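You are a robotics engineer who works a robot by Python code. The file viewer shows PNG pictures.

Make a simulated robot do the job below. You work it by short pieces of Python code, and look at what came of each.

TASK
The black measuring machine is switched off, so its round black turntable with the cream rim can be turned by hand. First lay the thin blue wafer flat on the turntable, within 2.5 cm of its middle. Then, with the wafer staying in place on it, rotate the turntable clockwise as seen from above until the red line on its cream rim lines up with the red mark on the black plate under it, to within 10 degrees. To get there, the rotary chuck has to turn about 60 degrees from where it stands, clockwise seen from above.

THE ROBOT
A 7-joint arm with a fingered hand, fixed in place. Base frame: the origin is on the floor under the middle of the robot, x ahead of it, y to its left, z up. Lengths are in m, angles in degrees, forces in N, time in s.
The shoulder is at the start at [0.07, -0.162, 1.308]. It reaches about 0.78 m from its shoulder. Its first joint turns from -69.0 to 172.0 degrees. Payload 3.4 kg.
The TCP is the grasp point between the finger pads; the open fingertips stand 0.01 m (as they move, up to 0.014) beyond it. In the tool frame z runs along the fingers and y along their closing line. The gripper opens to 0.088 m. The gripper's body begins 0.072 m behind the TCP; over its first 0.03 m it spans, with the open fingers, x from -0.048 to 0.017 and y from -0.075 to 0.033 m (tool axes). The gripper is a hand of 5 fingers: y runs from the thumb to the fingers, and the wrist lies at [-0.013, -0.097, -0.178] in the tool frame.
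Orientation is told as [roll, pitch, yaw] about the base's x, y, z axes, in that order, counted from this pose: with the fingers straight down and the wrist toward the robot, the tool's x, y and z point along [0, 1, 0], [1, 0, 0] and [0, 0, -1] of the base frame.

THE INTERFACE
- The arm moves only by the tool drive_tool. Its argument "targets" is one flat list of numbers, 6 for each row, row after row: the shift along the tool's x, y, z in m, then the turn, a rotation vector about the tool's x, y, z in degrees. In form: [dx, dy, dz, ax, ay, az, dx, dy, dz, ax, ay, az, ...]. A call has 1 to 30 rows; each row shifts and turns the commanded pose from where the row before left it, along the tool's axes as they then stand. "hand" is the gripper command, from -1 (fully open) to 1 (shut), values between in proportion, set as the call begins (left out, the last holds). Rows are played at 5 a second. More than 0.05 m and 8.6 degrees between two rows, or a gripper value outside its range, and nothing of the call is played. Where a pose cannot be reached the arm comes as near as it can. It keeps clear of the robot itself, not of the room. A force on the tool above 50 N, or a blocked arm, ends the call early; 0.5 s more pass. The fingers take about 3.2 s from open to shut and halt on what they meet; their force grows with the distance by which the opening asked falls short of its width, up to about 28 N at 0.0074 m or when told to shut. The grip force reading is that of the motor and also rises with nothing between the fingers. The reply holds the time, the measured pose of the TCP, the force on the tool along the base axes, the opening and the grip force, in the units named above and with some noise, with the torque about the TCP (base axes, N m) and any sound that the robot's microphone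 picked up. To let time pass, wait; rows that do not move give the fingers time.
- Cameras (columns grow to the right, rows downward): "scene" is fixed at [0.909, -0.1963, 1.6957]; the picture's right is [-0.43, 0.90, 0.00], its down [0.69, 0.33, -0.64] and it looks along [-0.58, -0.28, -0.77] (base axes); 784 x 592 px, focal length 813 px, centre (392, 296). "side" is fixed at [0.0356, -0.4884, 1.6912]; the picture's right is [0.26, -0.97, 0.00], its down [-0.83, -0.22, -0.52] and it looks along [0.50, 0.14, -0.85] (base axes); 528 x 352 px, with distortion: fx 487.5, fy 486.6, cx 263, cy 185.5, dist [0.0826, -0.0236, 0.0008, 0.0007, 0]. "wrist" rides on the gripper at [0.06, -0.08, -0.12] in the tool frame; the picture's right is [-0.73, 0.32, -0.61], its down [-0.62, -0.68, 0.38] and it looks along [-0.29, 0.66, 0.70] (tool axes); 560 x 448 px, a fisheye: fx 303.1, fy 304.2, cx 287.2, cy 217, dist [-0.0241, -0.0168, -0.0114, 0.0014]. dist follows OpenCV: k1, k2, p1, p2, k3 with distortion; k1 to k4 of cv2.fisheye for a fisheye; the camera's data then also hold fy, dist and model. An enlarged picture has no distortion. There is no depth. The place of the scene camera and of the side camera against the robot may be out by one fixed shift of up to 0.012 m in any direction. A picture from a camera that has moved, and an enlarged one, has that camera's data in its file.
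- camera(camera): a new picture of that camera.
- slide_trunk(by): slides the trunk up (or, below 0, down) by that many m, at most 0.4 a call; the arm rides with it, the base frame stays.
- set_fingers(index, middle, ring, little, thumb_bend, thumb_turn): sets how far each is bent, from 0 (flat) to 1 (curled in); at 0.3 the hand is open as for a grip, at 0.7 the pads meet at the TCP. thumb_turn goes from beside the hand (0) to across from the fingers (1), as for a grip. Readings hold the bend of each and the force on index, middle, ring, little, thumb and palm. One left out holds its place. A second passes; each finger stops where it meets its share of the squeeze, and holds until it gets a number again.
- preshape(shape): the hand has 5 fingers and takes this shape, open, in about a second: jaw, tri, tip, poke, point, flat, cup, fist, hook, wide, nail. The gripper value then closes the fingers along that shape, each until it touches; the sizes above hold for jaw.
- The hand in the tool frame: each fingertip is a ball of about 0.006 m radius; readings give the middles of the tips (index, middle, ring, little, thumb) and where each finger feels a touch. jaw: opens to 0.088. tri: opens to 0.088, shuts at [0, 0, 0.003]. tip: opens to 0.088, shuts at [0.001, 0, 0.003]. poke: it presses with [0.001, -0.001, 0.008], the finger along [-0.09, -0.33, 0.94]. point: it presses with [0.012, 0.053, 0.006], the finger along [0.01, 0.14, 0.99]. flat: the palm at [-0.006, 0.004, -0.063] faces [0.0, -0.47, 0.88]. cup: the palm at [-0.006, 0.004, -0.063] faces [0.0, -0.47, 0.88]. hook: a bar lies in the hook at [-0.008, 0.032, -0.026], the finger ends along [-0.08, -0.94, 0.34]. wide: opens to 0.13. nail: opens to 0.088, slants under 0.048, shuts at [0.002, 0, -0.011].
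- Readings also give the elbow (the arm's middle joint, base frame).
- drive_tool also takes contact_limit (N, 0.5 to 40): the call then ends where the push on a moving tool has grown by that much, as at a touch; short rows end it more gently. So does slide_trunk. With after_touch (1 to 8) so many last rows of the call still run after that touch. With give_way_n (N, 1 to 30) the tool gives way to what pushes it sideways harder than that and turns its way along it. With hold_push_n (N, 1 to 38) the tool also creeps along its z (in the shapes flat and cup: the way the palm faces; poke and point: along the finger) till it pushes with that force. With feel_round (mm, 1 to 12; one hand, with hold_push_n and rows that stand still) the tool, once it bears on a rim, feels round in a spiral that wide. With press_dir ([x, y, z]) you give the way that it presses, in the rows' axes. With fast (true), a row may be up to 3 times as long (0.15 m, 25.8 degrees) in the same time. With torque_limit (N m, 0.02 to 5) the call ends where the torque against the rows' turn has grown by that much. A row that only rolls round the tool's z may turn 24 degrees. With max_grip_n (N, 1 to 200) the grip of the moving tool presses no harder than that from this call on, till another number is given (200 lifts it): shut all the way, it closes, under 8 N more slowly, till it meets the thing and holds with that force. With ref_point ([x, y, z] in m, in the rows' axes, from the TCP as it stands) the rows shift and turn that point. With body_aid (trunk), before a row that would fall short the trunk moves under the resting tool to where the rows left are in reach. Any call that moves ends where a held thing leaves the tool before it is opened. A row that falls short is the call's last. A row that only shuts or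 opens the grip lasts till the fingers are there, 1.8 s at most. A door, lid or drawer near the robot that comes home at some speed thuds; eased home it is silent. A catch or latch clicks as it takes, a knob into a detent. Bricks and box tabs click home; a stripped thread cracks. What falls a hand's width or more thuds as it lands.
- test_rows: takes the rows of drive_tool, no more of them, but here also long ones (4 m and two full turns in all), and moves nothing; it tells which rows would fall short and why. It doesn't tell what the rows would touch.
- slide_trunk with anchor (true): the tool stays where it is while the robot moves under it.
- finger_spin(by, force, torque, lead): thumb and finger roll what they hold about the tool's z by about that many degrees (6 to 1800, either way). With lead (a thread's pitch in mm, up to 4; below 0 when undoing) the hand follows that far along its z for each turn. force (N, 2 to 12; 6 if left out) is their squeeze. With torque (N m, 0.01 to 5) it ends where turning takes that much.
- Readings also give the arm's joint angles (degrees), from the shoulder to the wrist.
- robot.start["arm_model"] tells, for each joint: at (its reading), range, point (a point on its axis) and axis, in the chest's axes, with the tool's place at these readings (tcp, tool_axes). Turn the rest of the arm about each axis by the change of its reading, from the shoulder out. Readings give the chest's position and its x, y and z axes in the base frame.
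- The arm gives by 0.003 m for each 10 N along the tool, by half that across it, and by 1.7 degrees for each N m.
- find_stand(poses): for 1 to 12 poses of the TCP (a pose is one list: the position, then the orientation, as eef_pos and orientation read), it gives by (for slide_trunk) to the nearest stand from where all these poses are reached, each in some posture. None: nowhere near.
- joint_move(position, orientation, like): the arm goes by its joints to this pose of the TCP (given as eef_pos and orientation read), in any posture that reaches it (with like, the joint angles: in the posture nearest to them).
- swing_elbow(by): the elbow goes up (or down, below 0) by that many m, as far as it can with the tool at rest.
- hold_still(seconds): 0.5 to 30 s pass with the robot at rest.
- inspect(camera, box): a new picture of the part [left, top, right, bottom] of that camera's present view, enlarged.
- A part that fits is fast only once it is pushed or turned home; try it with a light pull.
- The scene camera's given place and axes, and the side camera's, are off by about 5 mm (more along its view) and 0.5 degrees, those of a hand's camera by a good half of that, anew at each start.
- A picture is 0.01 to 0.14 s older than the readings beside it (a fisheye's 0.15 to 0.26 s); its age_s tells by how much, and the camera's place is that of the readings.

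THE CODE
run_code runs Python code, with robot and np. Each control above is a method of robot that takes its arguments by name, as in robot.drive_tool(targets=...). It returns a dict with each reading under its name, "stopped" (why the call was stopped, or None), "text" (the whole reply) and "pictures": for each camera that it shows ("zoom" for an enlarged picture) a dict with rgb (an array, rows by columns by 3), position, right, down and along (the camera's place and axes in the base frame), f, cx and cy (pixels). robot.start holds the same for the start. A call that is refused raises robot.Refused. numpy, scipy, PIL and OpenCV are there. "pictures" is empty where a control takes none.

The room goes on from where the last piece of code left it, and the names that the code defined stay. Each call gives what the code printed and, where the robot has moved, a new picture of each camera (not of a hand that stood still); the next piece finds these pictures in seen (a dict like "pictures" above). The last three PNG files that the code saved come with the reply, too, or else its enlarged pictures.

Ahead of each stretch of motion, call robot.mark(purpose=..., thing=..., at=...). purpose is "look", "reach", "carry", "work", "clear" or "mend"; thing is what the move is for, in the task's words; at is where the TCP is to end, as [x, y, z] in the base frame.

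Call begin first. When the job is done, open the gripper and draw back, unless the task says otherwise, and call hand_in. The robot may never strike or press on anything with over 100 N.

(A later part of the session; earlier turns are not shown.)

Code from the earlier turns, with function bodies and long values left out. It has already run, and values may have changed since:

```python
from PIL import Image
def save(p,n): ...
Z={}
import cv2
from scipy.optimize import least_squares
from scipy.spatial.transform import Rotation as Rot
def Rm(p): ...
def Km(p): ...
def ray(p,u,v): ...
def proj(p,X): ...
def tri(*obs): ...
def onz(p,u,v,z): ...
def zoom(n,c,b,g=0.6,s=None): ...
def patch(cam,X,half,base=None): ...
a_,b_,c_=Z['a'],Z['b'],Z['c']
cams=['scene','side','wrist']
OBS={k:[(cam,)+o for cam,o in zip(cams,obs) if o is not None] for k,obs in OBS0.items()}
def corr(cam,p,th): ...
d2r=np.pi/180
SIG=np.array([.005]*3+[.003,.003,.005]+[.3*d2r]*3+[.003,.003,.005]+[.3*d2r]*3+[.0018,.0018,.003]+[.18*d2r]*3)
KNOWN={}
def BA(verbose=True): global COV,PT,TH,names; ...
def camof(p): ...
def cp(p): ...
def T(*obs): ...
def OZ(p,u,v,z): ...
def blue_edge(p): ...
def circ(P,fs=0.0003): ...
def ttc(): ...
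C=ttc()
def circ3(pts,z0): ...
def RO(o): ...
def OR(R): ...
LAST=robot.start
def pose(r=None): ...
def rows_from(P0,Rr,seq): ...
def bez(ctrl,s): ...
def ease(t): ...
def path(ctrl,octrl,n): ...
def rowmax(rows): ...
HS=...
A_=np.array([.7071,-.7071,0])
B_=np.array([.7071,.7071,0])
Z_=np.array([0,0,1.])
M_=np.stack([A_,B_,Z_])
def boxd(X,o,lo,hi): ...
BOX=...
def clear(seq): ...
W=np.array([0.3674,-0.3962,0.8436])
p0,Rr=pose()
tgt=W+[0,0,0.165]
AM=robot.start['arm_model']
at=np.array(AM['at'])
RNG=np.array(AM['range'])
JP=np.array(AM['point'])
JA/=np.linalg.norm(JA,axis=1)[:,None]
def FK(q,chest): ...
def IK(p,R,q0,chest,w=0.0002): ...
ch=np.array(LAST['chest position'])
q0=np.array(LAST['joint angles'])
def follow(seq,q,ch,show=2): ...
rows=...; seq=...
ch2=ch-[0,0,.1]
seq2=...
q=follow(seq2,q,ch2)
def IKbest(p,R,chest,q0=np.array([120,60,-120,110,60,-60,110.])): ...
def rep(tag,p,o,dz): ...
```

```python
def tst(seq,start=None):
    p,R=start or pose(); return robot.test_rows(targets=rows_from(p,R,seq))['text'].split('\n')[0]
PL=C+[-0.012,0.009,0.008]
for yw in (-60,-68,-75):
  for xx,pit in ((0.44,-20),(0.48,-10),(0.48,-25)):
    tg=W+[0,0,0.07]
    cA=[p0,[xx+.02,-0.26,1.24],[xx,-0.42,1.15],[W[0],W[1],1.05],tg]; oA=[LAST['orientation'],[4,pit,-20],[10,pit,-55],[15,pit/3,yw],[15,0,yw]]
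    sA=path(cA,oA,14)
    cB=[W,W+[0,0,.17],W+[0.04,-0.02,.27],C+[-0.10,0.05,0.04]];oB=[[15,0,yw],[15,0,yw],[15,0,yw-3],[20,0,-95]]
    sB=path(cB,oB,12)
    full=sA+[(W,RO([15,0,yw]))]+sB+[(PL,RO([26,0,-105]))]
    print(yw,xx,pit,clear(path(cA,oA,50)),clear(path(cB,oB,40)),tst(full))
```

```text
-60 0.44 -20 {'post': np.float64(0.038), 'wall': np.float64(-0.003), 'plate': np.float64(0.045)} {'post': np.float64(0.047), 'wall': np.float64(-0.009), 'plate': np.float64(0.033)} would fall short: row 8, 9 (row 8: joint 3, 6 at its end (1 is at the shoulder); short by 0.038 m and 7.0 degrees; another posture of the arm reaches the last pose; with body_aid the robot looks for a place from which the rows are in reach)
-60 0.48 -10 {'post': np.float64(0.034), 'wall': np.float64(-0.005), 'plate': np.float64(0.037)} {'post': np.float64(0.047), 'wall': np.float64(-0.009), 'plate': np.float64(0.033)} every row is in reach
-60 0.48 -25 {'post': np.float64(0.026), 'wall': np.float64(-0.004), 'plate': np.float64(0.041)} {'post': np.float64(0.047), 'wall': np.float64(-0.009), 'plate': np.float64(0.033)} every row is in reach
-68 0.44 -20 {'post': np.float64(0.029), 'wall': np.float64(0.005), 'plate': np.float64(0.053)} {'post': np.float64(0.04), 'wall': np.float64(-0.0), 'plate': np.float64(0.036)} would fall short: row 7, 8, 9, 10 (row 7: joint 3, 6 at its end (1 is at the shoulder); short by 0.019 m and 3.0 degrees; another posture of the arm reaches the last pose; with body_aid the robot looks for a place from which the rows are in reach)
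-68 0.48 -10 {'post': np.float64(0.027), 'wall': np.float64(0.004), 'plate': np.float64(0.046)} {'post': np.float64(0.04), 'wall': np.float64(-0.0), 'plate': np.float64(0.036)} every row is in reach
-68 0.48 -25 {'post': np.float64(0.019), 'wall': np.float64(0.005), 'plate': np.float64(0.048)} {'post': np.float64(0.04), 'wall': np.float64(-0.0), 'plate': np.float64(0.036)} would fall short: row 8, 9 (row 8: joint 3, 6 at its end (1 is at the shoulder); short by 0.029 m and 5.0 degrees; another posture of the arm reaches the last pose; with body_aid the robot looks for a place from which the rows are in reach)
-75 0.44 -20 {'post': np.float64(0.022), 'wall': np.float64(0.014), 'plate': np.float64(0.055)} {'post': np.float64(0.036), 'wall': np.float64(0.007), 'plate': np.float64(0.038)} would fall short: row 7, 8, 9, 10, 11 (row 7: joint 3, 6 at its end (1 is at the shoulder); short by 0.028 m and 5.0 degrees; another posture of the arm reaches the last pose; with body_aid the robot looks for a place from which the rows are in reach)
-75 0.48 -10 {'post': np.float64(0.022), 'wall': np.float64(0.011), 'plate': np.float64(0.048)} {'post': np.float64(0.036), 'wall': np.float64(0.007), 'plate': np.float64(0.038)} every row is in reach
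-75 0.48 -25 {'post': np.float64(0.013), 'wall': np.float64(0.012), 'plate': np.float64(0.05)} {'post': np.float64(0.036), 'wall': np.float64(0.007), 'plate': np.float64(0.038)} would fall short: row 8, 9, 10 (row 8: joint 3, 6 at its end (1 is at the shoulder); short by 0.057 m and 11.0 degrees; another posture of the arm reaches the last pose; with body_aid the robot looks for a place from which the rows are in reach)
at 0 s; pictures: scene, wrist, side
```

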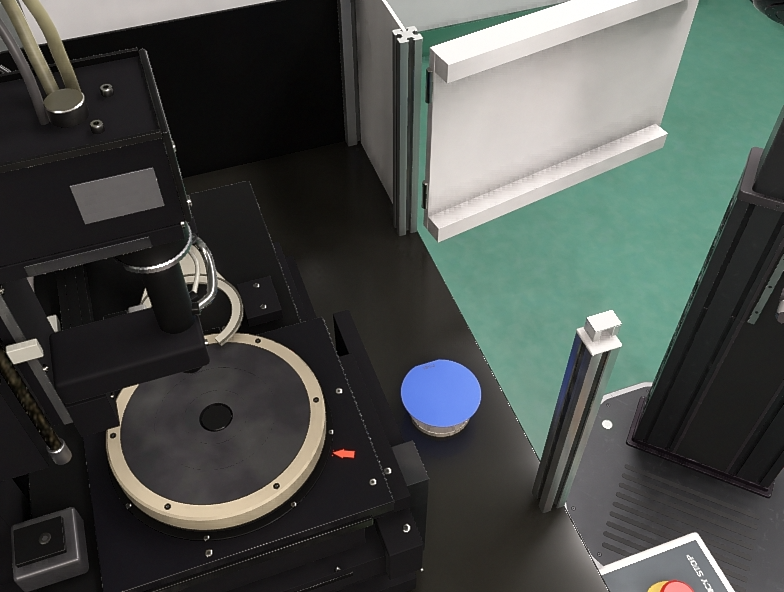

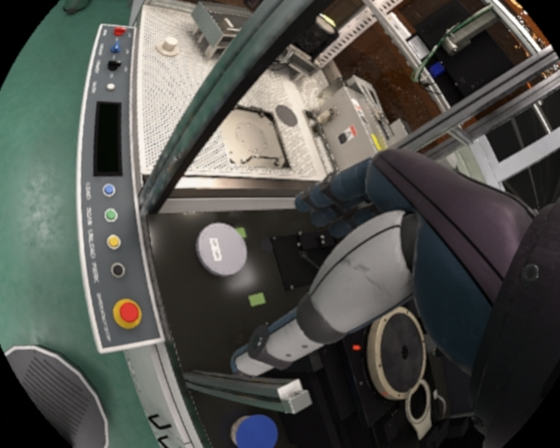

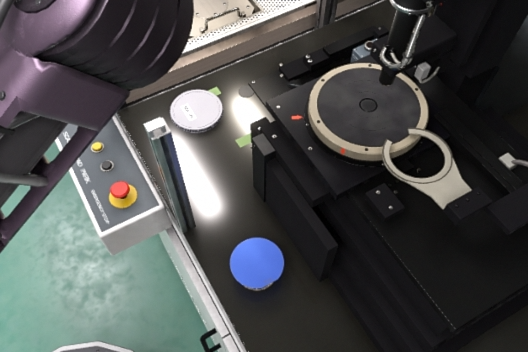

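```python
M1=np.array([0.44,-0.42,1.10])
seq=path([p0,[0.49,-0.24,1.25],[0.485,-0.39,1.20],M1],[LAST['orientation'],[3,-4,-12],[7,-6,-34],[11,-4,-55]],16)
rows=rows_from(*pose(),seq); cl=clear(path([p0,[0.49,-0.24,1.25],[0.485,-0.39,1.20],M1],[LAST['orientation'],[3,-4,-12],[7,-6,-34],[11,-4,-55]],60)); t=tst(seq); print(rowmax(rows),cl,t)
if t.startswith('every') and min(cl.values())>0.035:
    robot.mark(purpose='reach',thing='thin blue wafer',at=[float(x) for x in W])
    r=robot.set_fingers(index=0.16,middle=0.16,ring=0.0,little=0.0,thumb_bend=0.16); print(r['text'])
    LAST=robot.drive_tool(targets=rows,max_grip_n=4); print(LAST['text'])
```

```text
(np.float64(0.038696516758864555), np.float64(5.7789060655358115)) {'post': np.float64(0.067), 'wall': np.float64(0.123), 'plate': np.float64(0.081)} every row is in reach
t: 2.0
eef_pos: [0.4475, -0.0842, 1.2674]
orientation: [0.2, 0.1, 0.0]
ft_force: [-0.4, 0.3, -0.8]
mean force: [0.17, 0.26, -0.11]
wrist_torque: [-0.02, 0.0, -0.03]
opening: 0.1107
grasp_force: 0.0
shape: fingers
bend: [0.16, 0.16, 0.0, 0.0, 0.23, 0.99]
finger forces: [0.1, 0.0, 0.0, 0.0, 0.1, 0.0]
fingertips: [[0.0068, 0.0658, -0.0053], [-0.0087, 0.0682, -0.0029], [-0.0269, 0.0826, -0.0199], [-0.0445, 0.0645, -0.031], [-0.0007, -0.0603, -0.0032]]
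joint angles: [137.9, 38.4, -116.5, 124.2, 86.0, -69.0, 84.5]
elbow: [0.2511, -0.3343, 1.4912]
trunk travel left (down, up): [-0.794, 0.146]
chest position: [0.0008, -0.0015, 1.3088]
chest axes: [[1.0, 0.0, -0.0006], [0.0, 1.0, 0.0014], [0.0006, -0.0014, 1.0]]
t: 5.7
eef_pos: [0.4375, -0.4189, 1.1018]
orientation: [10.9, -4.0, -54.9]
ft_force: [-0.3, -0.2, 0.2]
wrist_torque: [-0.03, 0.0, 0.03]
opening: 0.1108
grasp_force: 0.0
shape: fingers
bend: [0.16, 0.16, 0.0, 0.0, 0.23, 0.99]
finger forces: [0.0, 0.0, 0.0, 0.1, 0.0, 0.1]
fingertips: [[0.0068, 0.0658, -0.0053], [-0.0087, 0.0682, -0.0029], [-0.0269, 0.0826, -0.0199], [-0.0457, 0.0662, -0.0326], [-0.0007, -0.0603, -0.0032]]
joint angles: [122.8, 88.4, -131.8, 121.3, 43.3, -73.8, 100.5]
elbow: [0.1072, -0.4717, 1.3073]
joints allow a turn about the tool's z of: [20.0, -150.0]
trunk travel left (down, up): [-0.794, 0.146]
chest position: [0.0017, -0.0043, 1.3073]
chest axes: [[1.0, 0.0, -0.0002], [0.0, 1.0, 0.0024], [0.0002, -0.0024, 1.0]]
at 6 s; pictures: scene, wrist, side
```

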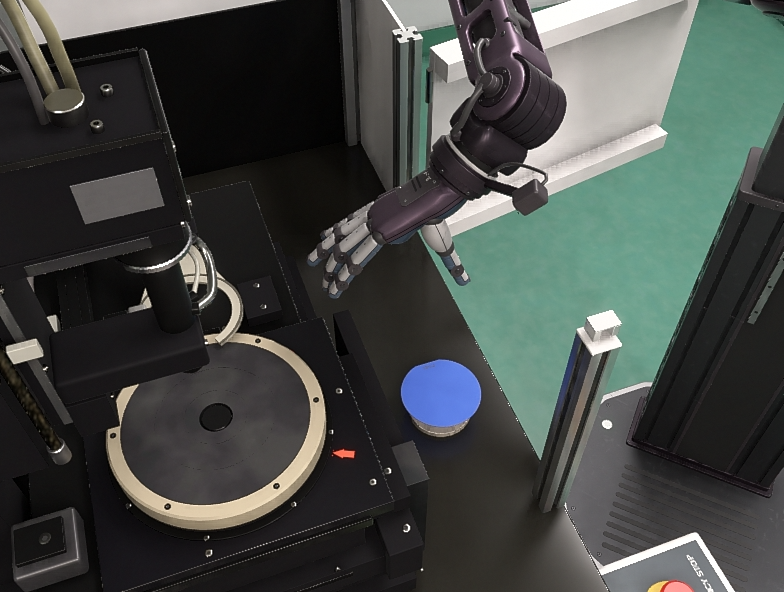

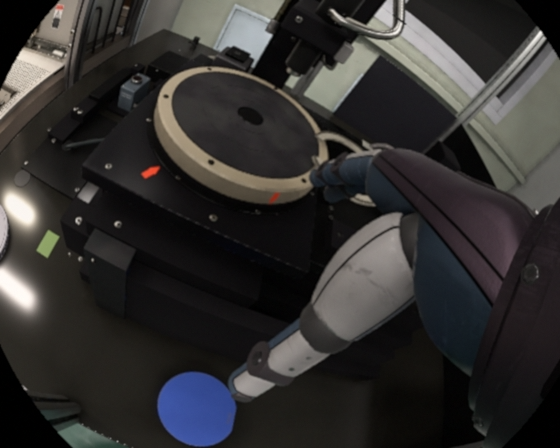

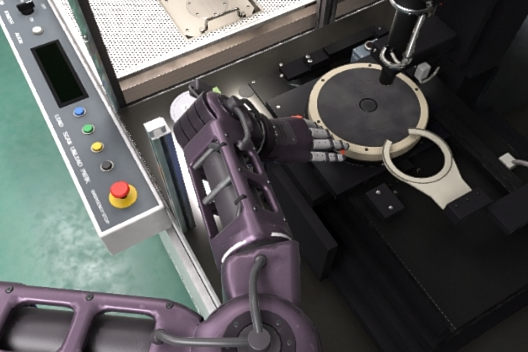

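```python
CUR=dict(seen); V1=dict(seen); R1=LAST
zoom('w1a','wrist',[130,0,370,240],0.6,2)
zoom('w1b','wrist',[140,338,260,448],0.7,1.5)
zoom('hand1','scene',[290,120,560,320],0.6,1.5)
```

```text
at 6 s; pictures: w1a.png, w1b.png, hand1.png
```

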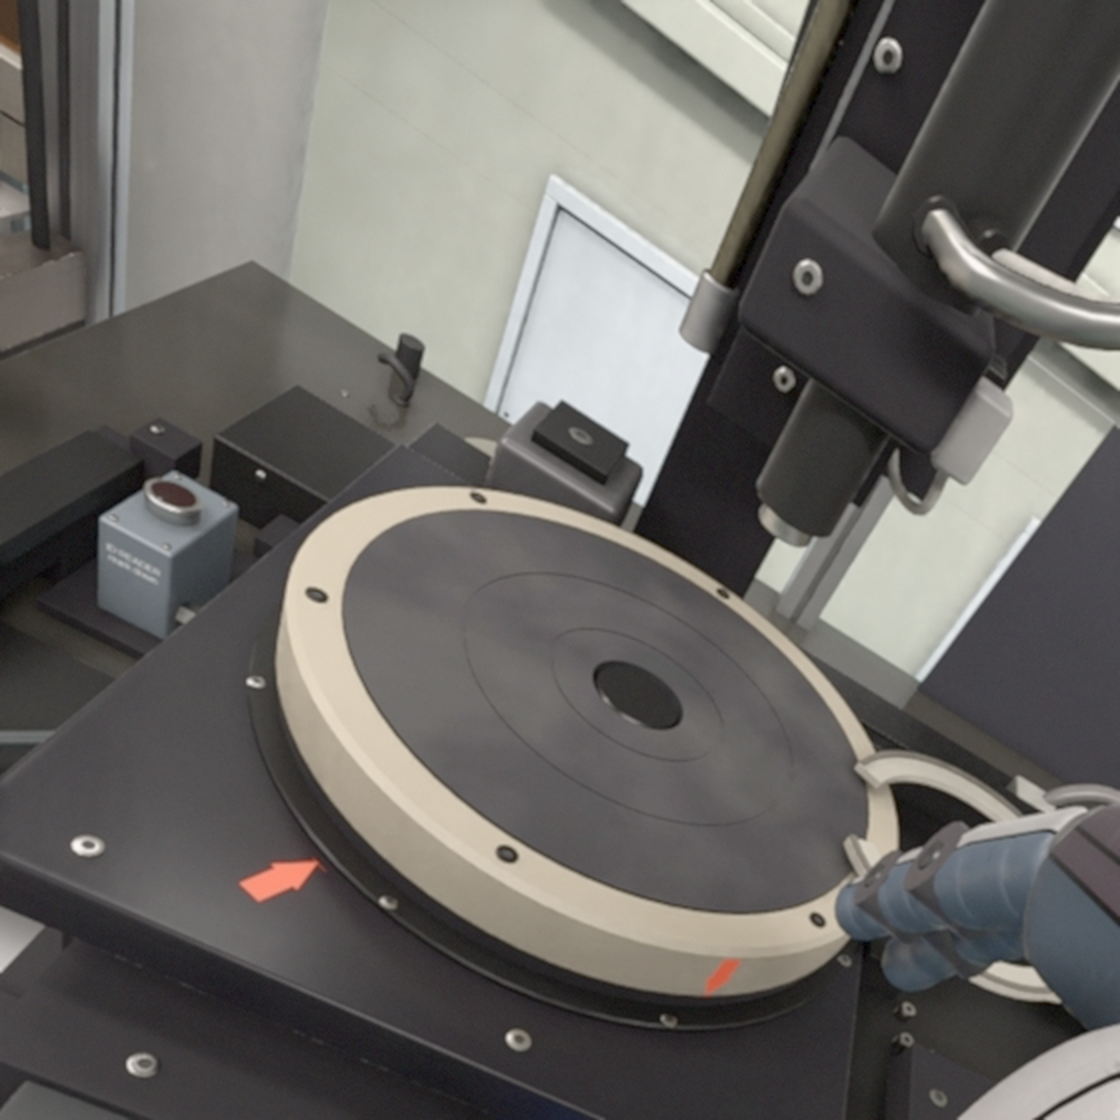

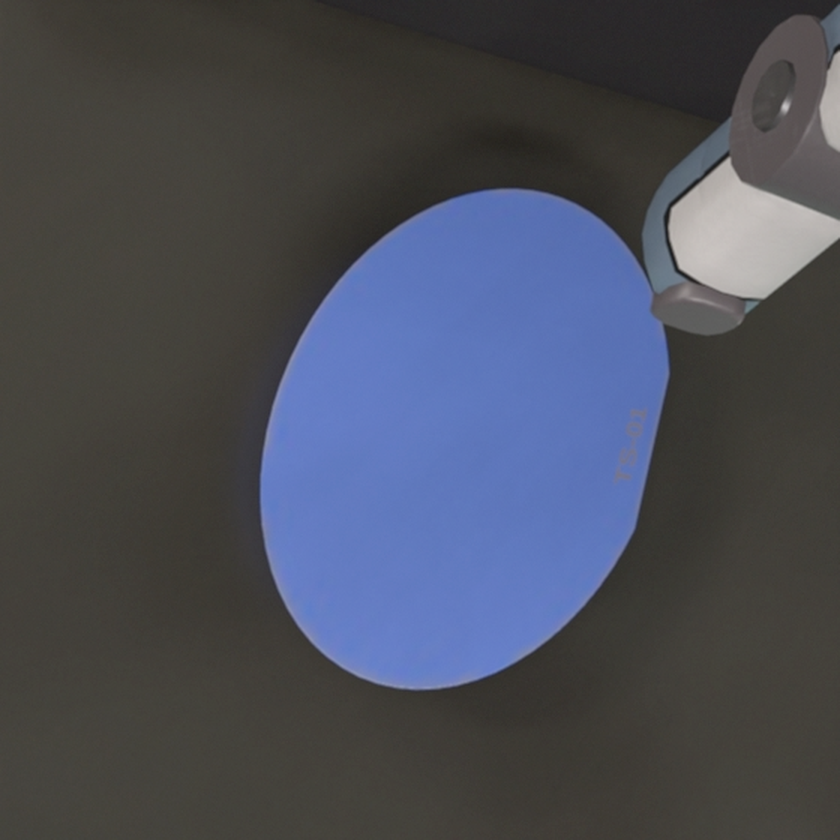

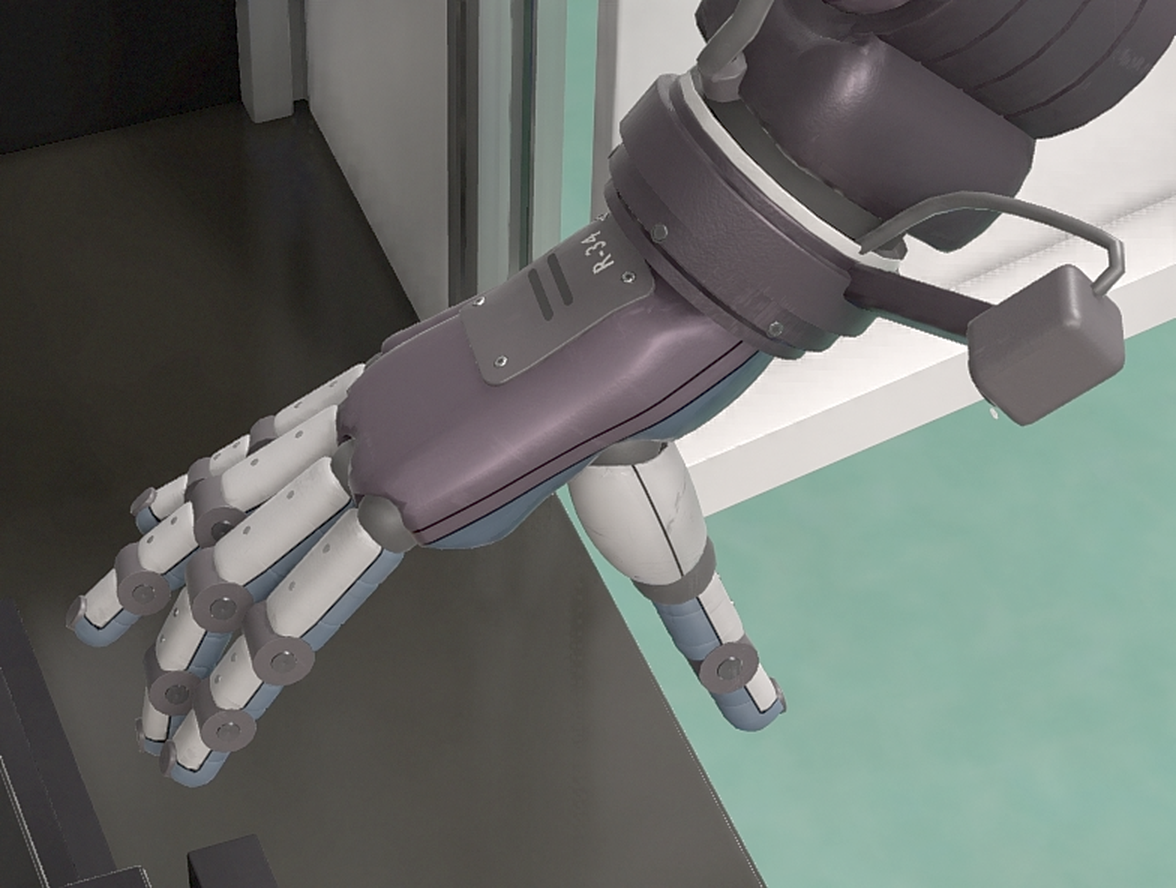

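```python
w1a,w1b,hand1=Z['w1a'],Z['w1b'],Z['hand1']
for k,(u,v) in dict(s1=(507,853),s2=(817,919),s3=(316,595),s4=(478,497),s5=(723,593),p1=(518,1039),p2=(87,845),p3=(141,1064),fs=(806,277),k2=(938,1096)).items(): OBS[k].append(('wrist',w1a,u/2,v/2))
OBS['wa'].append(('wrist',w1b,669/1.5,374/1.5)); OBS['wb'].append(('wrist',w1b,635/1.5,529/1.5))
p1_,Rh1=pose(R1); tips=np.array(R1['fingertips'])
for k,i,(u,v) in [('fi',0,(193,762)),('fr',2,(100,620)),('ft',4,(753,705))]:
    OBS[k]=[('scene',hand1,u/1.5,v/1.5)]; KNOWN[k]=(p1_+Rh1@tips[i],0.001); print(k,proj(cp(hand1),KNOWN[k][0])*1.5,(u,v))
for p in (V1['wrist'],w1a,w1b): print(p['position'],p['along'],Rh1.T@(p['position']-p1_))
def BA(verbose=True):
    global TH,PT,COV,names,VW
    names=list(OBS); X0=[KNOWN[k][0] if k in KNOWN else PT[k] if k in PT else T(*[o[1:] for o in OBS[k]])[0] for k in names]
    views=[]
    def vid(p):
        for i,v in enumerate(views):
            if np.linalg.norm(v-p['position'])<0.003: return i
        views.append(np.array(p['position'])); return len(views)-1
    L=[]
    for j,k in enumerate(names):
        for cam,p,u,v in OBS[k]:
            R=Rm(p); L.append((j,cam,np.array(p['position']),R,R.T@ray(p,u,v)[1],vid(p) if cam=='wrist' else -1))
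    nv=len(views); J=np.array([l[0] for l in L]); O=np.array([l[2] for l in L]); RR=np.array([l[3] for l in L]); D=np.array([l[4] for l in L]); V=np.array([l[5] for l in L]); CI=np.array([cams.index(l[1]) for l in L])
    def res(x,show=False):
        th=x[:21]; vw=np.vstack([x[21:21+6*nv].reshape(-1,6),np.zeros(6)]); P=x[21+6*nv:].reshape(-1,3)
        c=th[3:].reshape(3,6)[CI]+vw[V]
        o=O+np.einsum('nij,nj->ni',RR,c[:,:3])+(CI<2)[:,None]*th[:3]; d=np.einsum('nij,nj->ni',RR,Rot.from_rotvec(c[:,3:]).apply(D))
        w=P[J]-o; Ln=np.linalg.norm(w,axis=1)[:,None]; e=w-d*Ln
        r=[th/SIG,(vw[:-1]/np.array([.0005]*3+[.08*d2r]*3)).ravel(),(e/np.where(CI[:,None]<2,0.0003,0.0002+0.0006*Ln)).ravel()]
        Pd=dict(zip(names,P))
        for k in KNOWN: r.append((Pd[k]-KNOWN[k][0])/KNOWN[k][1])
        for g in (['s1','s2','s3','s4','s5'],['p1','p2'],['k1','k2'],['wa','wb'],['tA','tB','tC','tD']):
            z=np.array([Pd[k][2] for k in g]); r.append((z-z.mean())/0.0001)
        if show:
            for j,k in enumerate(names): print(k,P[j],np.round(np.linalg.norm(e[J==j],axis=1)*1000,1))
        return np.concatenate(r)
    s=least_squares(res,np.r_[TH,np.zeros(6*nv),np.ravel(X0)],loss='soft_l1',f_scale=2.5,x_scale=0.003)
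    TH=s.x[:21]; PT=dict(zip(names,s.x[21+6*nv:].reshape(-1,3))); COV=np.linalg.inv(s.jac.T@s.jac); VW=list(zip(views,s.x[21:21+6*nv].reshape(-1,6)))
    sd=np.sqrt(np.diag(COV))[21+6*nv:].reshape(-1,3)
    if verbose: res(s.x,True)
    print('th/sig',np.round(TH/SIG,1)); print('sd s1',sd[0],'wa',sd[names.index('wa')]); print([np.round(v[1]*1000,1) for v in VW])
def cp(p):
    c=camof(p); th=TH.copy()
    if c=='wrist':
        for v,e in VW:
            if np.linalg.norm(v-p['position'])<0.003: th[15:21]+=e
    return corr(c,p,th)
BA(); zw=PT['wa'][2]; C=ttc(); print('C',C)
for p in (Z['sw'],Z['sidew'],c_,w1b):
    q=cp(p); print('wafer',circ([onz(q,u,v,zw) for u,v in blue_edge(p)[::3]]),zw)
```

```text
fi [[199.25   773.1947]] (193, 762)
fr [[103.8304 633.5358]] (100, 620)
ft [[755.6076 712.9404]] (753, 705)
[ 0.4159 -0.3268  1.2248] [ 0.2819 -0.6668 -0.6898] [ 0.059  -0.079  -0.1198]
[ 0.4159 -0.3268  1.2248] [ 0.2819 -0.6668 -0.6898] [ 0.059  -0.079  -0.1198]
[ 0.4159 -0.3268  1.2248] [ 0.2819 -0.6668 -0.6898] [ 0.059  -0.079  -0.1198]
s1 [ 0.5559 -0.4526  1.0477] [0.1 0.1 0.2 0.1]
s2 [ 0.5198 -0.5386  1.0477] [0.  0.1 0.3 0.1]
s3 [ 0.6481 -0.4407  1.0477] [0.1 0.2 0.1 0.2]
s4 [ 0.7046 -0.5147  1.0477] [0.1 0.1 0.1 0.2]
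s5 [ 0.6687 -0.601   1.0477] [0.1 0.2 0.7 0.1]
p1 [ 0.5203 -0.4489  1.0171] [0.2 0.  0.3 0.1]
p2 [ 0.5946 -0.3742  1.0171] [0.1 0.1 0.1]
p3 [ 0.5593 -0.3764  0.976 ] [0.2 0.1 0.9 0.1]
k1 [ 0.4394 -0.5942  1.0213] [0.1 0.1 0.3]
k2 [ 0.4621 -0.5711  1.0214] [0.  0.1 0.5 0.3]
wa [ 0.3459 -0.4413  0.8411] [0.2 0.2 0.8 0.2]
wb [ 0.3226 -0.4181  0.8411] [0.  0.1 0.3 0.2]
fs [ 0.6103 -0.5131  1.1676] [0.1 0.1 0.1]
tA [ 0.4046 -0.2279  1.1321] [0.1 0.2 0. ]
tB [ 0.4228 -0.2458  1.1321] [0.1 0.1 0.1]
tC [ 0.4344 -0.234   1.1321] [0.  0.1 0.2]
tD [ 0.4163 -0.2161  1.1321] [0.1 0.1 0.1]
fi [ 0.4796 -0.4696  1.1132] [0.1]
fr [ 0.4591 -0.5032  1.1225] [0.1]
ft [ 0.4019 -0.3704  1.1005] [0.]
th/sig [-0.5 -1.6 -0.   0.2 -0.5  0.8  1.2 -0.2  0.5  0.8 -0.1  0.1 -0.2 -0.3 -0.4 -1.7  0.3  0.6  0.4 -0.  -0.4]
sd s1 [0.001  0.0008 0.0013] wa [0.0009 0.0008 0.0015]
[array([ 0. , -0.2,  0.1,  0.7,  0.6,  0.1]), array([-0.2,  0.2, -0.1, -0.4, -0.6, -0.4])]
C [ 0.6123 -0.5268  1.0477]
wafer [ 0.3675 -0.3962  0.0499] 0.8411221861125349
wafer [ 0.3675 -0.3956  0.0499] 0.8411221861125349
wafer [ 0.3673 -0.3952  0.0494] 0.8411221861125349
wafer [ 0.3678 -0.3958  0.0497] 0.8411221861125349
at 6 s; pictures: none, as the robot has not moved
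```

```python
def ontool(p,u,v,x,PR):
    o,d=ray(cp(p),u,v); o=PR[1].T@(o-PR[0]); d=PR[1].T@d; return o+d*(x-o[0])/d[0]
for nm,u,v,x in [('thIP',729,667,.007),('thtip',753,705,-.0007),('iDIP',228,730,.014),('iPIP',282,661,.017),('iMCP',385,525,.016),('itip',193,762,.0068)]: print(nm,ontool(hand1,u/1.5,v/1.5,x,(p1_,Rh1)))
W=np.array([0.3675,-0.3958,0.8411]); OG=[14,0,-75]
def hax(yaw): y=np.array([np.cos(yaw*d2r),np.sin(yaw*d2r),0]); return np.array([-y[1],y[0],0]),y
def grip_tcp(Wc,yaw):
    xh,yh=hax(yaw); return Wc+0.0015*xh-0.003*yh-[0,0,0.0012]
G=grip_tcp(W,OG[2]); tg=G+[0,0,0.028]
HS=[((0,-0.06,-0.003),.008),((0.007,0.066,-0.005),.008),((-0.009,0.068,-0.003),.008),((-0.027,0.083,-0.02),.008),((-0.046,0.066,-0.033),.008),((0.01,0.052,-0.033),.011),((-0.014,0.01,-0.07),.036),((-0.014,-0.04,-0.1),.04),((0,-0.045,-0.045),.016),((0.06,-0.09,-0.13),.025),((-0.013,-0.07,-0.14),.045),((-0.013,-0.097,-0.178),.06)]
p,R=pose(); ctrl=[p,[0.385,-0.40,1.03],[tg[0],tg[1],0.99],tg]; oc=[LAST['orientation'],[13,-2,-68],OG,OG]
seq=path(ctrl,oc,14); rows=rows_from(p,R,seq); cl=clear(path(ctrl,oc,60)); t=tst(seq); print(rowmax(rows),cl,t)
if t.startswith('every') and min(cl.values())>0.012:
    robot.mark(purpose='reach',thing='thin blue wafer',at=[float(x) for x in G])
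    LAST=robot.drive_tool(targets=rows); print(LAST['text'],tg)
```

```text
thIP [ 0.007  -0.0512 -0.0201]
thtip [-0.0007 -0.0601 -0.003 ]
iDIP [ 0.014   0.0597 -0.0194]
iPIP [ 0.017   0.0487 -0.0387]
iMCP [ 0.016   0.0275 -0.0704]
itip [ 0.0068  0.0664 -0.0059]
(np.float64(0.028039411409661975), np.float64(3.1860481814085384)) {'post': np.float64(0.042), 'wall': np.float64(0.012), 'plate': np.float64(0.044)} every row is in reach
at 6 s; pictures: scene, wrist, side
```

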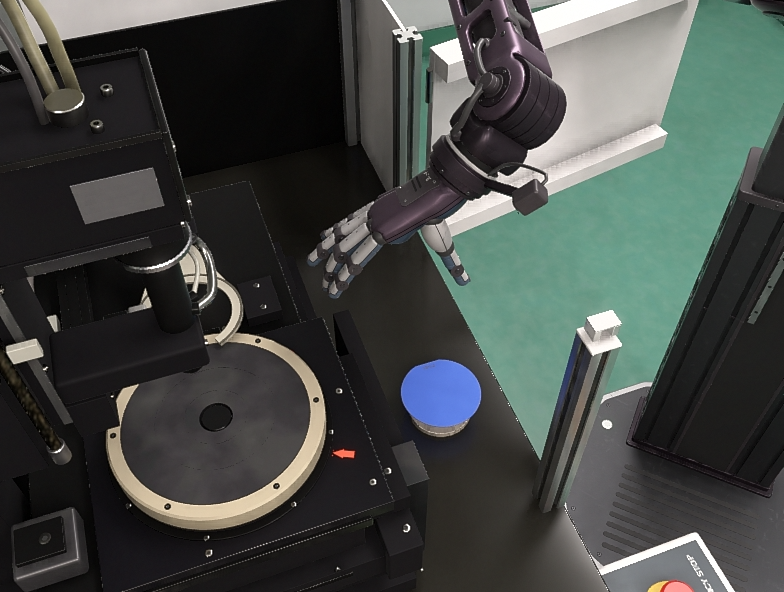

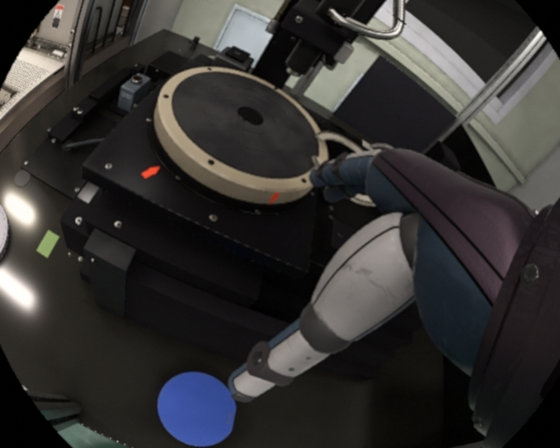

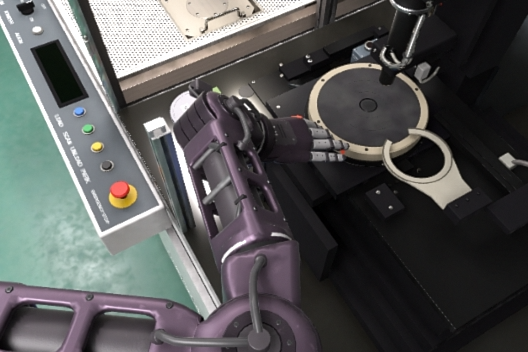

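```python
ctrl=[p,[0.372,-0.395,1.04],[tg[0]-0.003,tg[1]+0.003,1.0],tg]; oc=[LAST['orientation'],[13,-2,-70],OG,OG]
seq=path(ctrl,oc,14); rows=rows_from(p,R,seq); cl=clear(path(ctrl,oc,60)); t=tst(seq); print(rowmax(rows),cl,t)
if t.startswith('every') and min(cl.values())>0.015:
    robot.mark(purpose='reach',thing='thin blue wafer',at=[float(x) for x in G])
    LAST=robot.drive_tool(targets=rows); print(LAST['text'],tg)
```

```text
(np.float64(0.029069663228438736), np.float64(3.343446457212425)) {'post': np.float64(0.044), 'wall': np.float64(0.018), 'plate': np.float64(0.053)} every row is in reach
t: 8.8
eef_pos: [0.3693, -0.3926, 0.8686]
orientation: [14.0, -0.3, -74.9]
ft_force: [-0.1, 0.1, -0.5]
wrist_torque: [0.01, -0.03, 0.0]
opening: 0.1108
grasp_force: 0.1
shape: fingers
bend: [0.16, 0.16, 0.0, 0.0, 0.23, 0.99]
finger forces: [0.0, 0.2, 0.1, 0.0, 0.0, 0.0]
fingertips: [[0.0068, 0.0658, -0.0053], [-0.0087, 0.0682, -0.0029], [-0.0269, 0.0826, -0.0199], [-0.0457, 0.0662, -0.0326], [-0.0007, -0.0603, -0.0032]]
joint angles: [61.7, 70.0, -117.8, 109.3, 15.5, -69.0, 158.6]
elbow: [0.1774, -0.4412, 1.2354]
joints allow a turn about the tool's z of: [50.0, -90.0]
trunk travel left (down, up): [-0.794, 0.146]
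chest position: [0.0019, -0.0042, 1.3073]
chest axes: [[1.0, 0.0, -0.0003], [0.0, 1.0, 0.0023], [0.0003, -0.0023, 1.0]] [ 0.3682 -0.3925  0.8679]
at 9 s; pictures: scene, wrist, side
```

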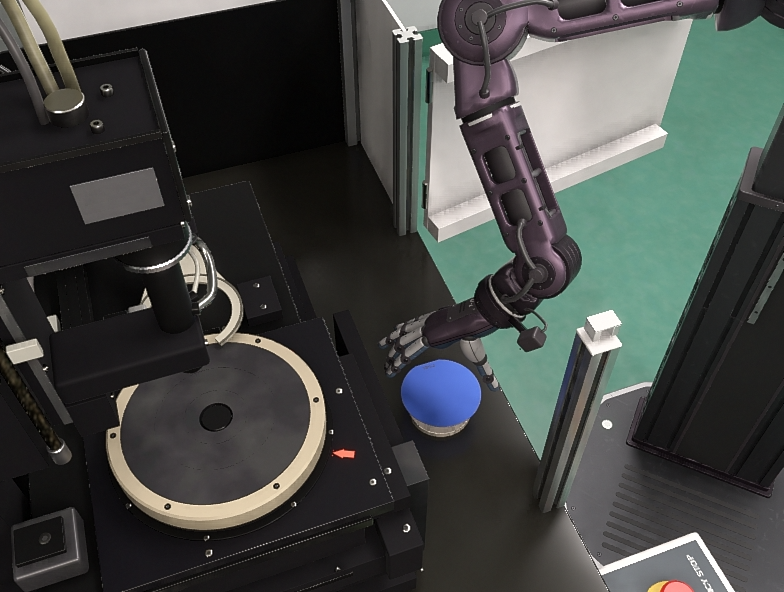

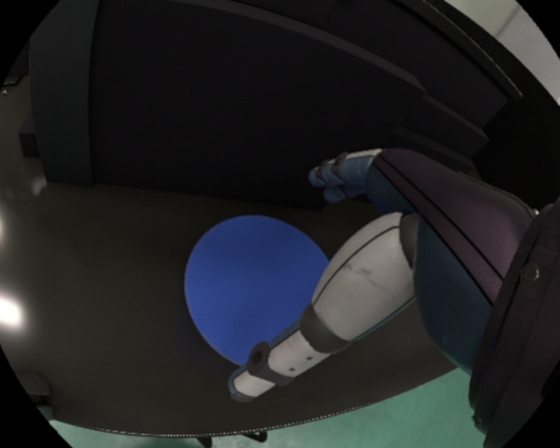

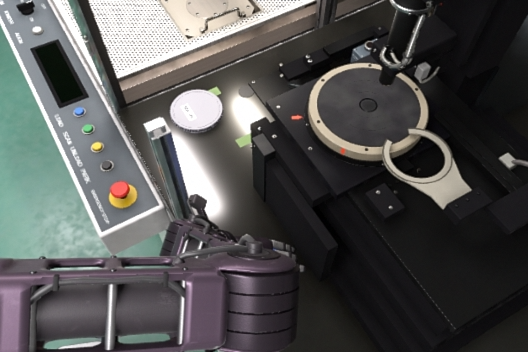

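```python
CUR=dict(seen); R2=LAST; p2_,Rh2=pose(R2)
w2=zoom('w2','wrist',[150,150,410,410],0.7,2); s2=zoom('s2','scene',[372,325,512,430],0.7,1.5)
def fit_disc(p,W0,r=0.05,tol=0.004):
    q=cp(p); E=blue_edge(p); rs=[ray(q,u,v) for u,v in E[::2]]; O=rs[0][0]; D=np.array([d for o,d in rs])
    P=lambda z:(O+D*((z-O[2])/D[:,2])[:,None])[:,:2]
    x=np.array(W0,float)
    for tl in (tol,0.001,0.0005):
        m=np.abs(np.linalg.norm(P(x[2])-x[:2],axis=1)-r)<tl
        s=least_squares(lambda x:np.linalg.norm(P(x[2])[m]-x[:2],axis=1)-r,x,loss='cauchy',f_scale=0.0002); x=s.x
    return x,m.sum(),len(m),np.std(s.fun)
def blue_edge(p,th=None):
    a=np.asarray(p['rgb']).astype(float); d=a[...,2]-a[...,0]; th=th or 0.5*np.median(d[d>60])
    k=4; m=(cv2.resize(d,None,fx=k,fy=k,interpolation=cv2.INTER_CUBIC)>th).astype(np.uint8)
    cs,_=cv2.findContours(m,cv2.RETR_EXTERNAL,cv2.CHAIN_APPROX_NONE); return ((max(cs,key=cv2.contourArea)[:,0]+0.5)/k-0.5)[::k]
print(fit_disc(w2,W)); print(fit_disc(w1b,W)); print(fit_disc(CUR['wrist'],W))
for nm,p,s in (('w2',w2,2),('s2',s2,1.5)):
    im=np.array(Image.open(nm+'.png')); q=cp(p)
    for tp in R2['fingertips']:
        X=p2_+Rh2@np.array(tp); u,v=proj(q,X)[0]*s; cv2.circle(im,(int(u),int(v)),int(0.006*p['f']*s/((X-q['position'])@q['along'])),(255,255,0),1)
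    for a in np.linspace(0,2*np.pi,40):
        u,v=proj(q,W+0.05*np.array([np.cos(a),np.sin(a),0]))[0]*s; cv2.circle(im,(int(u),int(v)),1,(255,0,0),-1)
    Image.fromarray(im).save(nm+'.png')
```

```text
(array([ 0.3678, -0.3946,  0.8383]), np.int64(238), 355, np.float64(0.0001730033730557367))
(array([ 0.3674, -0.3964,  0.8388]), np.int64(379), 432, np.float64(0.00016337039816676277))
(array([ 0.3682, -0.3947,  0.8382]), np.int64(123), 199, np.float64(0.00015240355133538437))
at 9 s; pictures: w2.png, s2.png
```

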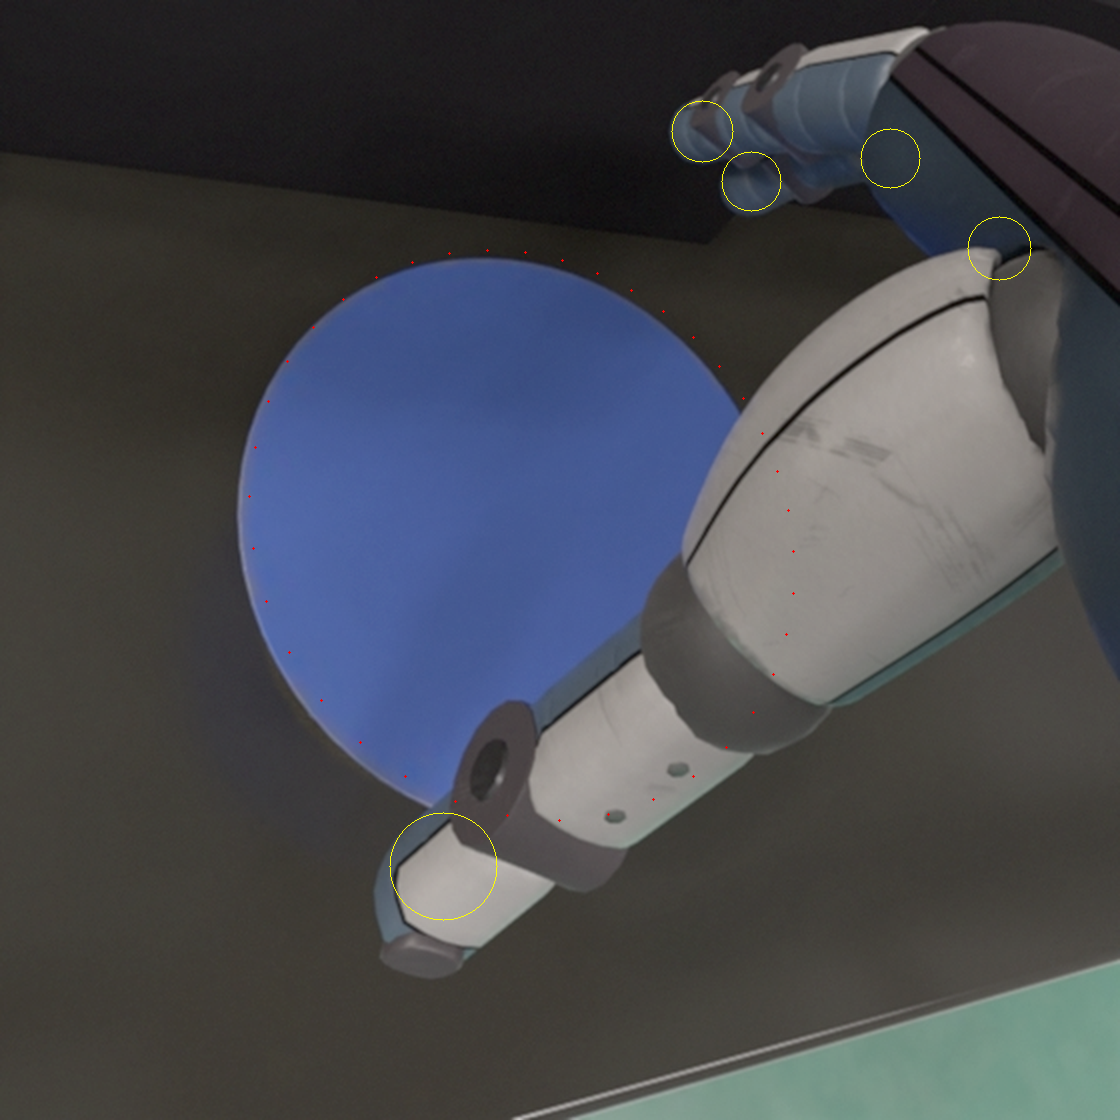

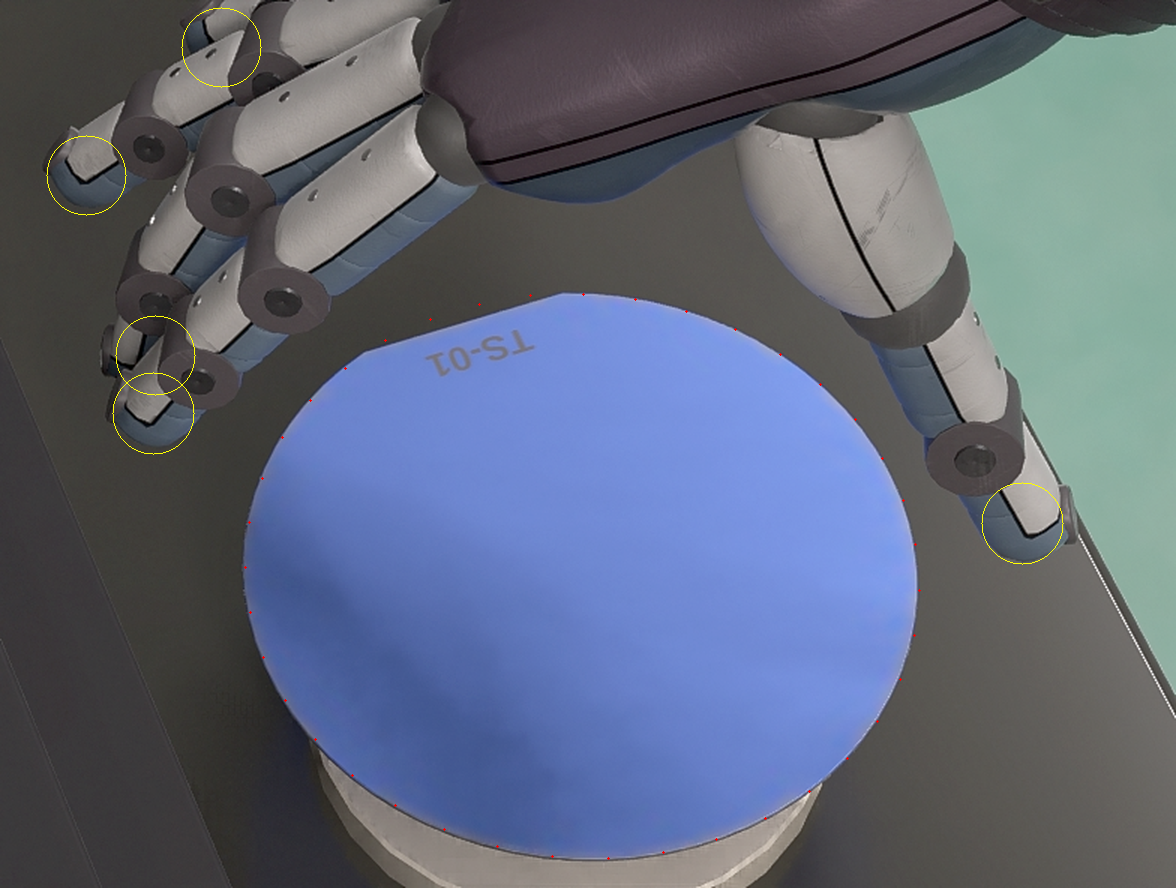

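```python
def disc_px(p,W0):
    q=cp(p); E=blue_edge(p); P=np.array([onz(q,u,v,W0[2])[:2] for u,v in E[::2]]); x=np.r_[W0[:2],0.05]
    for tl in (0.004,0.001,0.0005):
        m=np.abs(np.linalg.norm(P-x[:2],axis=1)-x[2])<tl
        x=least_squares(lambda x:np.linalg.norm(P[m]-x[:2],axis=1)-x[2],x,loss='cauchy',f_scale=0.0002).x
    return tuple(proj(q,[x[0],x[1],W0[2]])[0]),x
OBS['wc']=[]
for p in (Z['sw'],Z['sidew'],c_,w1b,w2):
    px,x=disc_px(p,W); OBS['wc'].append((camof(p),p)+px); print(x)
for k,i,A,B in [('gi',0,(154,410),(700,132)),('gm',1,None,(752,184)),('gr',2,(86,172),None),('gt',4,(1022,523),(433,893))]:
    OBS[k]=([('scene',s2,A[0]/1.5,A[1]/1.5)] if A else [])+([('wrist',w2,B[0]/2,B[1]/2)] if B else []); KNOWN[k]=(p2_+Rh2@np.array(R2['fingertips'][i]),0.0005)
BA(); C=ttc(); print(C)
print(fit_disc(w2,PT['wc']),fit_disc(w1b,PT['wc']))
zoom('th','wrist',[205,345,285,425],0.7,1.5)
q=cp(Z['th']); print(proj(q,KNOWN['gt'][0])*1.5)
```

```text
[ 0.3674 -0.3962  0.0498]
[ 0.3675 -0.3956  0.0497]
[ 0.3674 -0.3956  0.0496]
[ 0.3677 -0.3959  0.0497]
[ 0.368  -0.393   0.0491]
s1 [ 0.5562 -0.4528  1.0473] [0.1 0.1 0.2 0.1]
s2 [ 0.52   -0.5387  1.0473] [0.  0.1 0.3 0.1]
s3 [ 0.6485 -0.4411  1.0473] [0.1 0.2 0.1 0.2]
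s4 [ 0.7049 -0.5152  1.0473] [0.1 0.1 0.1 0.1]
s5 [ 0.6688 -0.6014  1.0473] [0.2 0.2 0.7 0.1]
p1 [ 0.5206 -0.449   1.0168] [0.1 0.  0.3 0.1]
p2 [ 0.595  -0.3744  1.0168] [0.1 0.1 0.1]
p3 [ 0.5598 -0.3766  0.9757] [0.2 0.1 0.8 0.1]
k1 [ 0.4396 -0.5941  1.0209] [0.1 0.1 0.2]
k2 [ 0.4623 -0.5711  1.0209] [0.  0.  0.5 0.3]
wa [ 0.3463 -0.441   0.8409] [0.2 0.2 0.9 0.2]
wb [ 0.323  -0.4177  0.8409] [0.1 0.1 0.4 0.2]
fs [ 0.6105 -0.5135  1.1672] [0.1 0.2 0.2]
tA [ 0.4054 -0.2279  1.1319] [0.2 0.2 0.1]
tB [ 0.4236 -0.2458  1.1319] [0.1 0.1 0.1]
tC [ 0.4352 -0.2341  1.132 ] [0.  0.1 0.2]
tD [ 0.4171 -0.2161  1.1319] [0.  0.1 0.2]
fi [ 0.48   -0.4697  1.1129] [0.1]
fr [ 0.4594 -0.5032  1.1223] [0.]
ft [ 0.4023 -0.3704  1.1002] [0.1]
wc [ 0.368  -0.3954  0.8408] [0.4 0.1 0.2 0.2 0.4]
gi [ 0.3917 -0.4546  0.8761] [0.2 0.2]
gm [ 0.3781 -0.4611  0.87  ] [0.2]
gr [ 0.3609 -0.4803  0.8818] [0.]
gt [ 0.3521 -0.3344  0.8708] [0.3 0.3]
th/sig [-0.4 -1.8 -0.1 -0.1 -0.5  0.8  1.2  0.2  0.6  0.5 -0.1  0.2 -0.2 -0.3 -0.  -1.5 -0.1  1.   0.1 -0.  -0. ]
sd s1 [0.0005 0.0005 0.0007] wa [0.0005 0.0004 0.0008]
[array([ 0.1, -0.1, -0. ,  0.7,  0.8,  0.3]), array([-0.6,  0.5, -0.7, -0.9, -1.4, -0.3]), array([ 0.3, -0.4,  0.8,  0.2,  0.5,  0. ])]
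[ 0.6125 -0.5271  1.0473]
(array([ 0.3681, -0.3968,  0.8376]), np.int64(238), 355, np.float64(0.00017277995770791424)) (array([ 0.3678, -0.3961,  0.8385]), np.int64(379), 432, np.float64(0.00016366353788057323))
[[446.5251 348.7331]]
at 9 s; pictures: th.png
```

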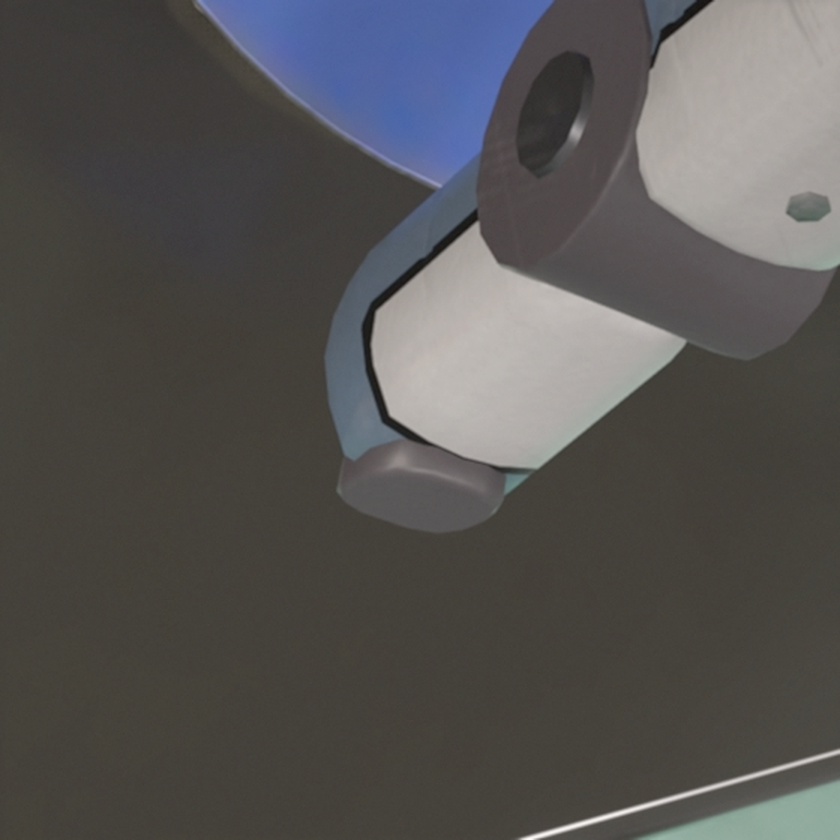

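```python
W=np.array([0.368,-0.3953,0.8400]); G=grip_tcp(W,OG[2])
p,R=pose(); seq=path([p,G],[LAST['orientation'],OG],6)
LAST=robot.drive_tool(targets=rows_from(p,R,seq),contact_limit=3,max_grip_n=4); print(LAST['text'],G)
if LAST['stopped'] is None and np.linalg.norm(pose()[0]-G)<0.002:
    LAST=robot.set_fingers(index=0.235,middle=0.252,thumb_bend=0.295); print(LAST['text'])
CUR['scene']=robot.camera(camera='scene')['pictures']['scene']
w3=zoom('w3','wrist',[150,140,410,400],0.7,2); s3=zoom('s3','scene',[372,335,512,440],0.7,1.5)
```

```text
t: 10.5
eef_pos: [0.368, -0.3926, 0.8393]
orientation: [14.1, -0.1, -75.2]
ft_force: [0.5, -0.5, 1.1]
wrist_torque: [0.04, 0.01, 0.0]
opening: 0.1108
grasp_force: 0.0
shape: fingers
bend: [0.16, 0.16, 0.0, 0.0, 0.23, 0.99]
finger forces: [0.0, 0.0, 0.0, 0.1, 0.1, 0.0]
fingertips: [[0.0068, 0.0658, -0.0053], [-0.0087, 0.0682, -0.0029], [-0.0269, 0.0826, -0.0199], [-0.0457, 0.0662, -0.0326], [-0.0007, -0.0603, -0.0032]]
joint angles: [54.8, 66.7, -114.0, 103.4, 13.5, -66.8, 160.8]
elbow: [0.1797, -0.4357, 1.2127]
joints allow a turn about the tool's z of: [50.0, -90.0]
trunk travel left (down, up): [-0.794, 0.146]
chest position: [0.0013, -0.0028, 1.3081]
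chest axes: [[1.0, 0.0, -0.0003], [0.0, 1.0, 0.0023], [0.0003, -0.0023, 1.0]] [ 0.3687 -0.392   0.8388]
t: 11.8
eef_pos: [0.368, -0.3925, 0.8395]
orientation: [14.1, -0.1, -75.1]
ft_force: [0.6, 0.6, -0.1]
mean force: [-0.09, -0.02, 0.13]
wrist_torque: [0.0, -0.04, 0.01]
opening: 0.0967
grasp_force: 0.4
shape: fingers
bend: [0.22, 0.22, 0.0, 0.0, 0.2, 1.0]
finger forces: [0.4, 0.1, 0.1, 0.0, 0.2, 0.1]
fingertips: [[0.0057, 0.0587, -0.0021], [-0.0091, 0.062, 0.0022], [-0.0269, 0.0826, -0.0199], [-0.0457, 0.0662, -0.0326], [0.0005, -0.0521, 0.0013]]
touch: [[0.0059, 0.0545, -0.0008], -, -, -, [0.0003, -0.044, -0.0027]]
joint angles: [54.8, 66.7, -114.0, 103.4, 13.5, -66.8, 160.7]
elbow: [0.1797, -0.4357, 1.2127]
trunk travel left (down, up): [-0.794, 0.146]
chest position: [0.0012, -0.0028, 1.3081]
chest axes: [[1.0, 0.0, -0.0002], [0.0, 1.0, 0.0023], [0.0002, -0.0023, 1.0]]
at 12 s; pictures: scene, wrist, side, w3.png, s3.png
```

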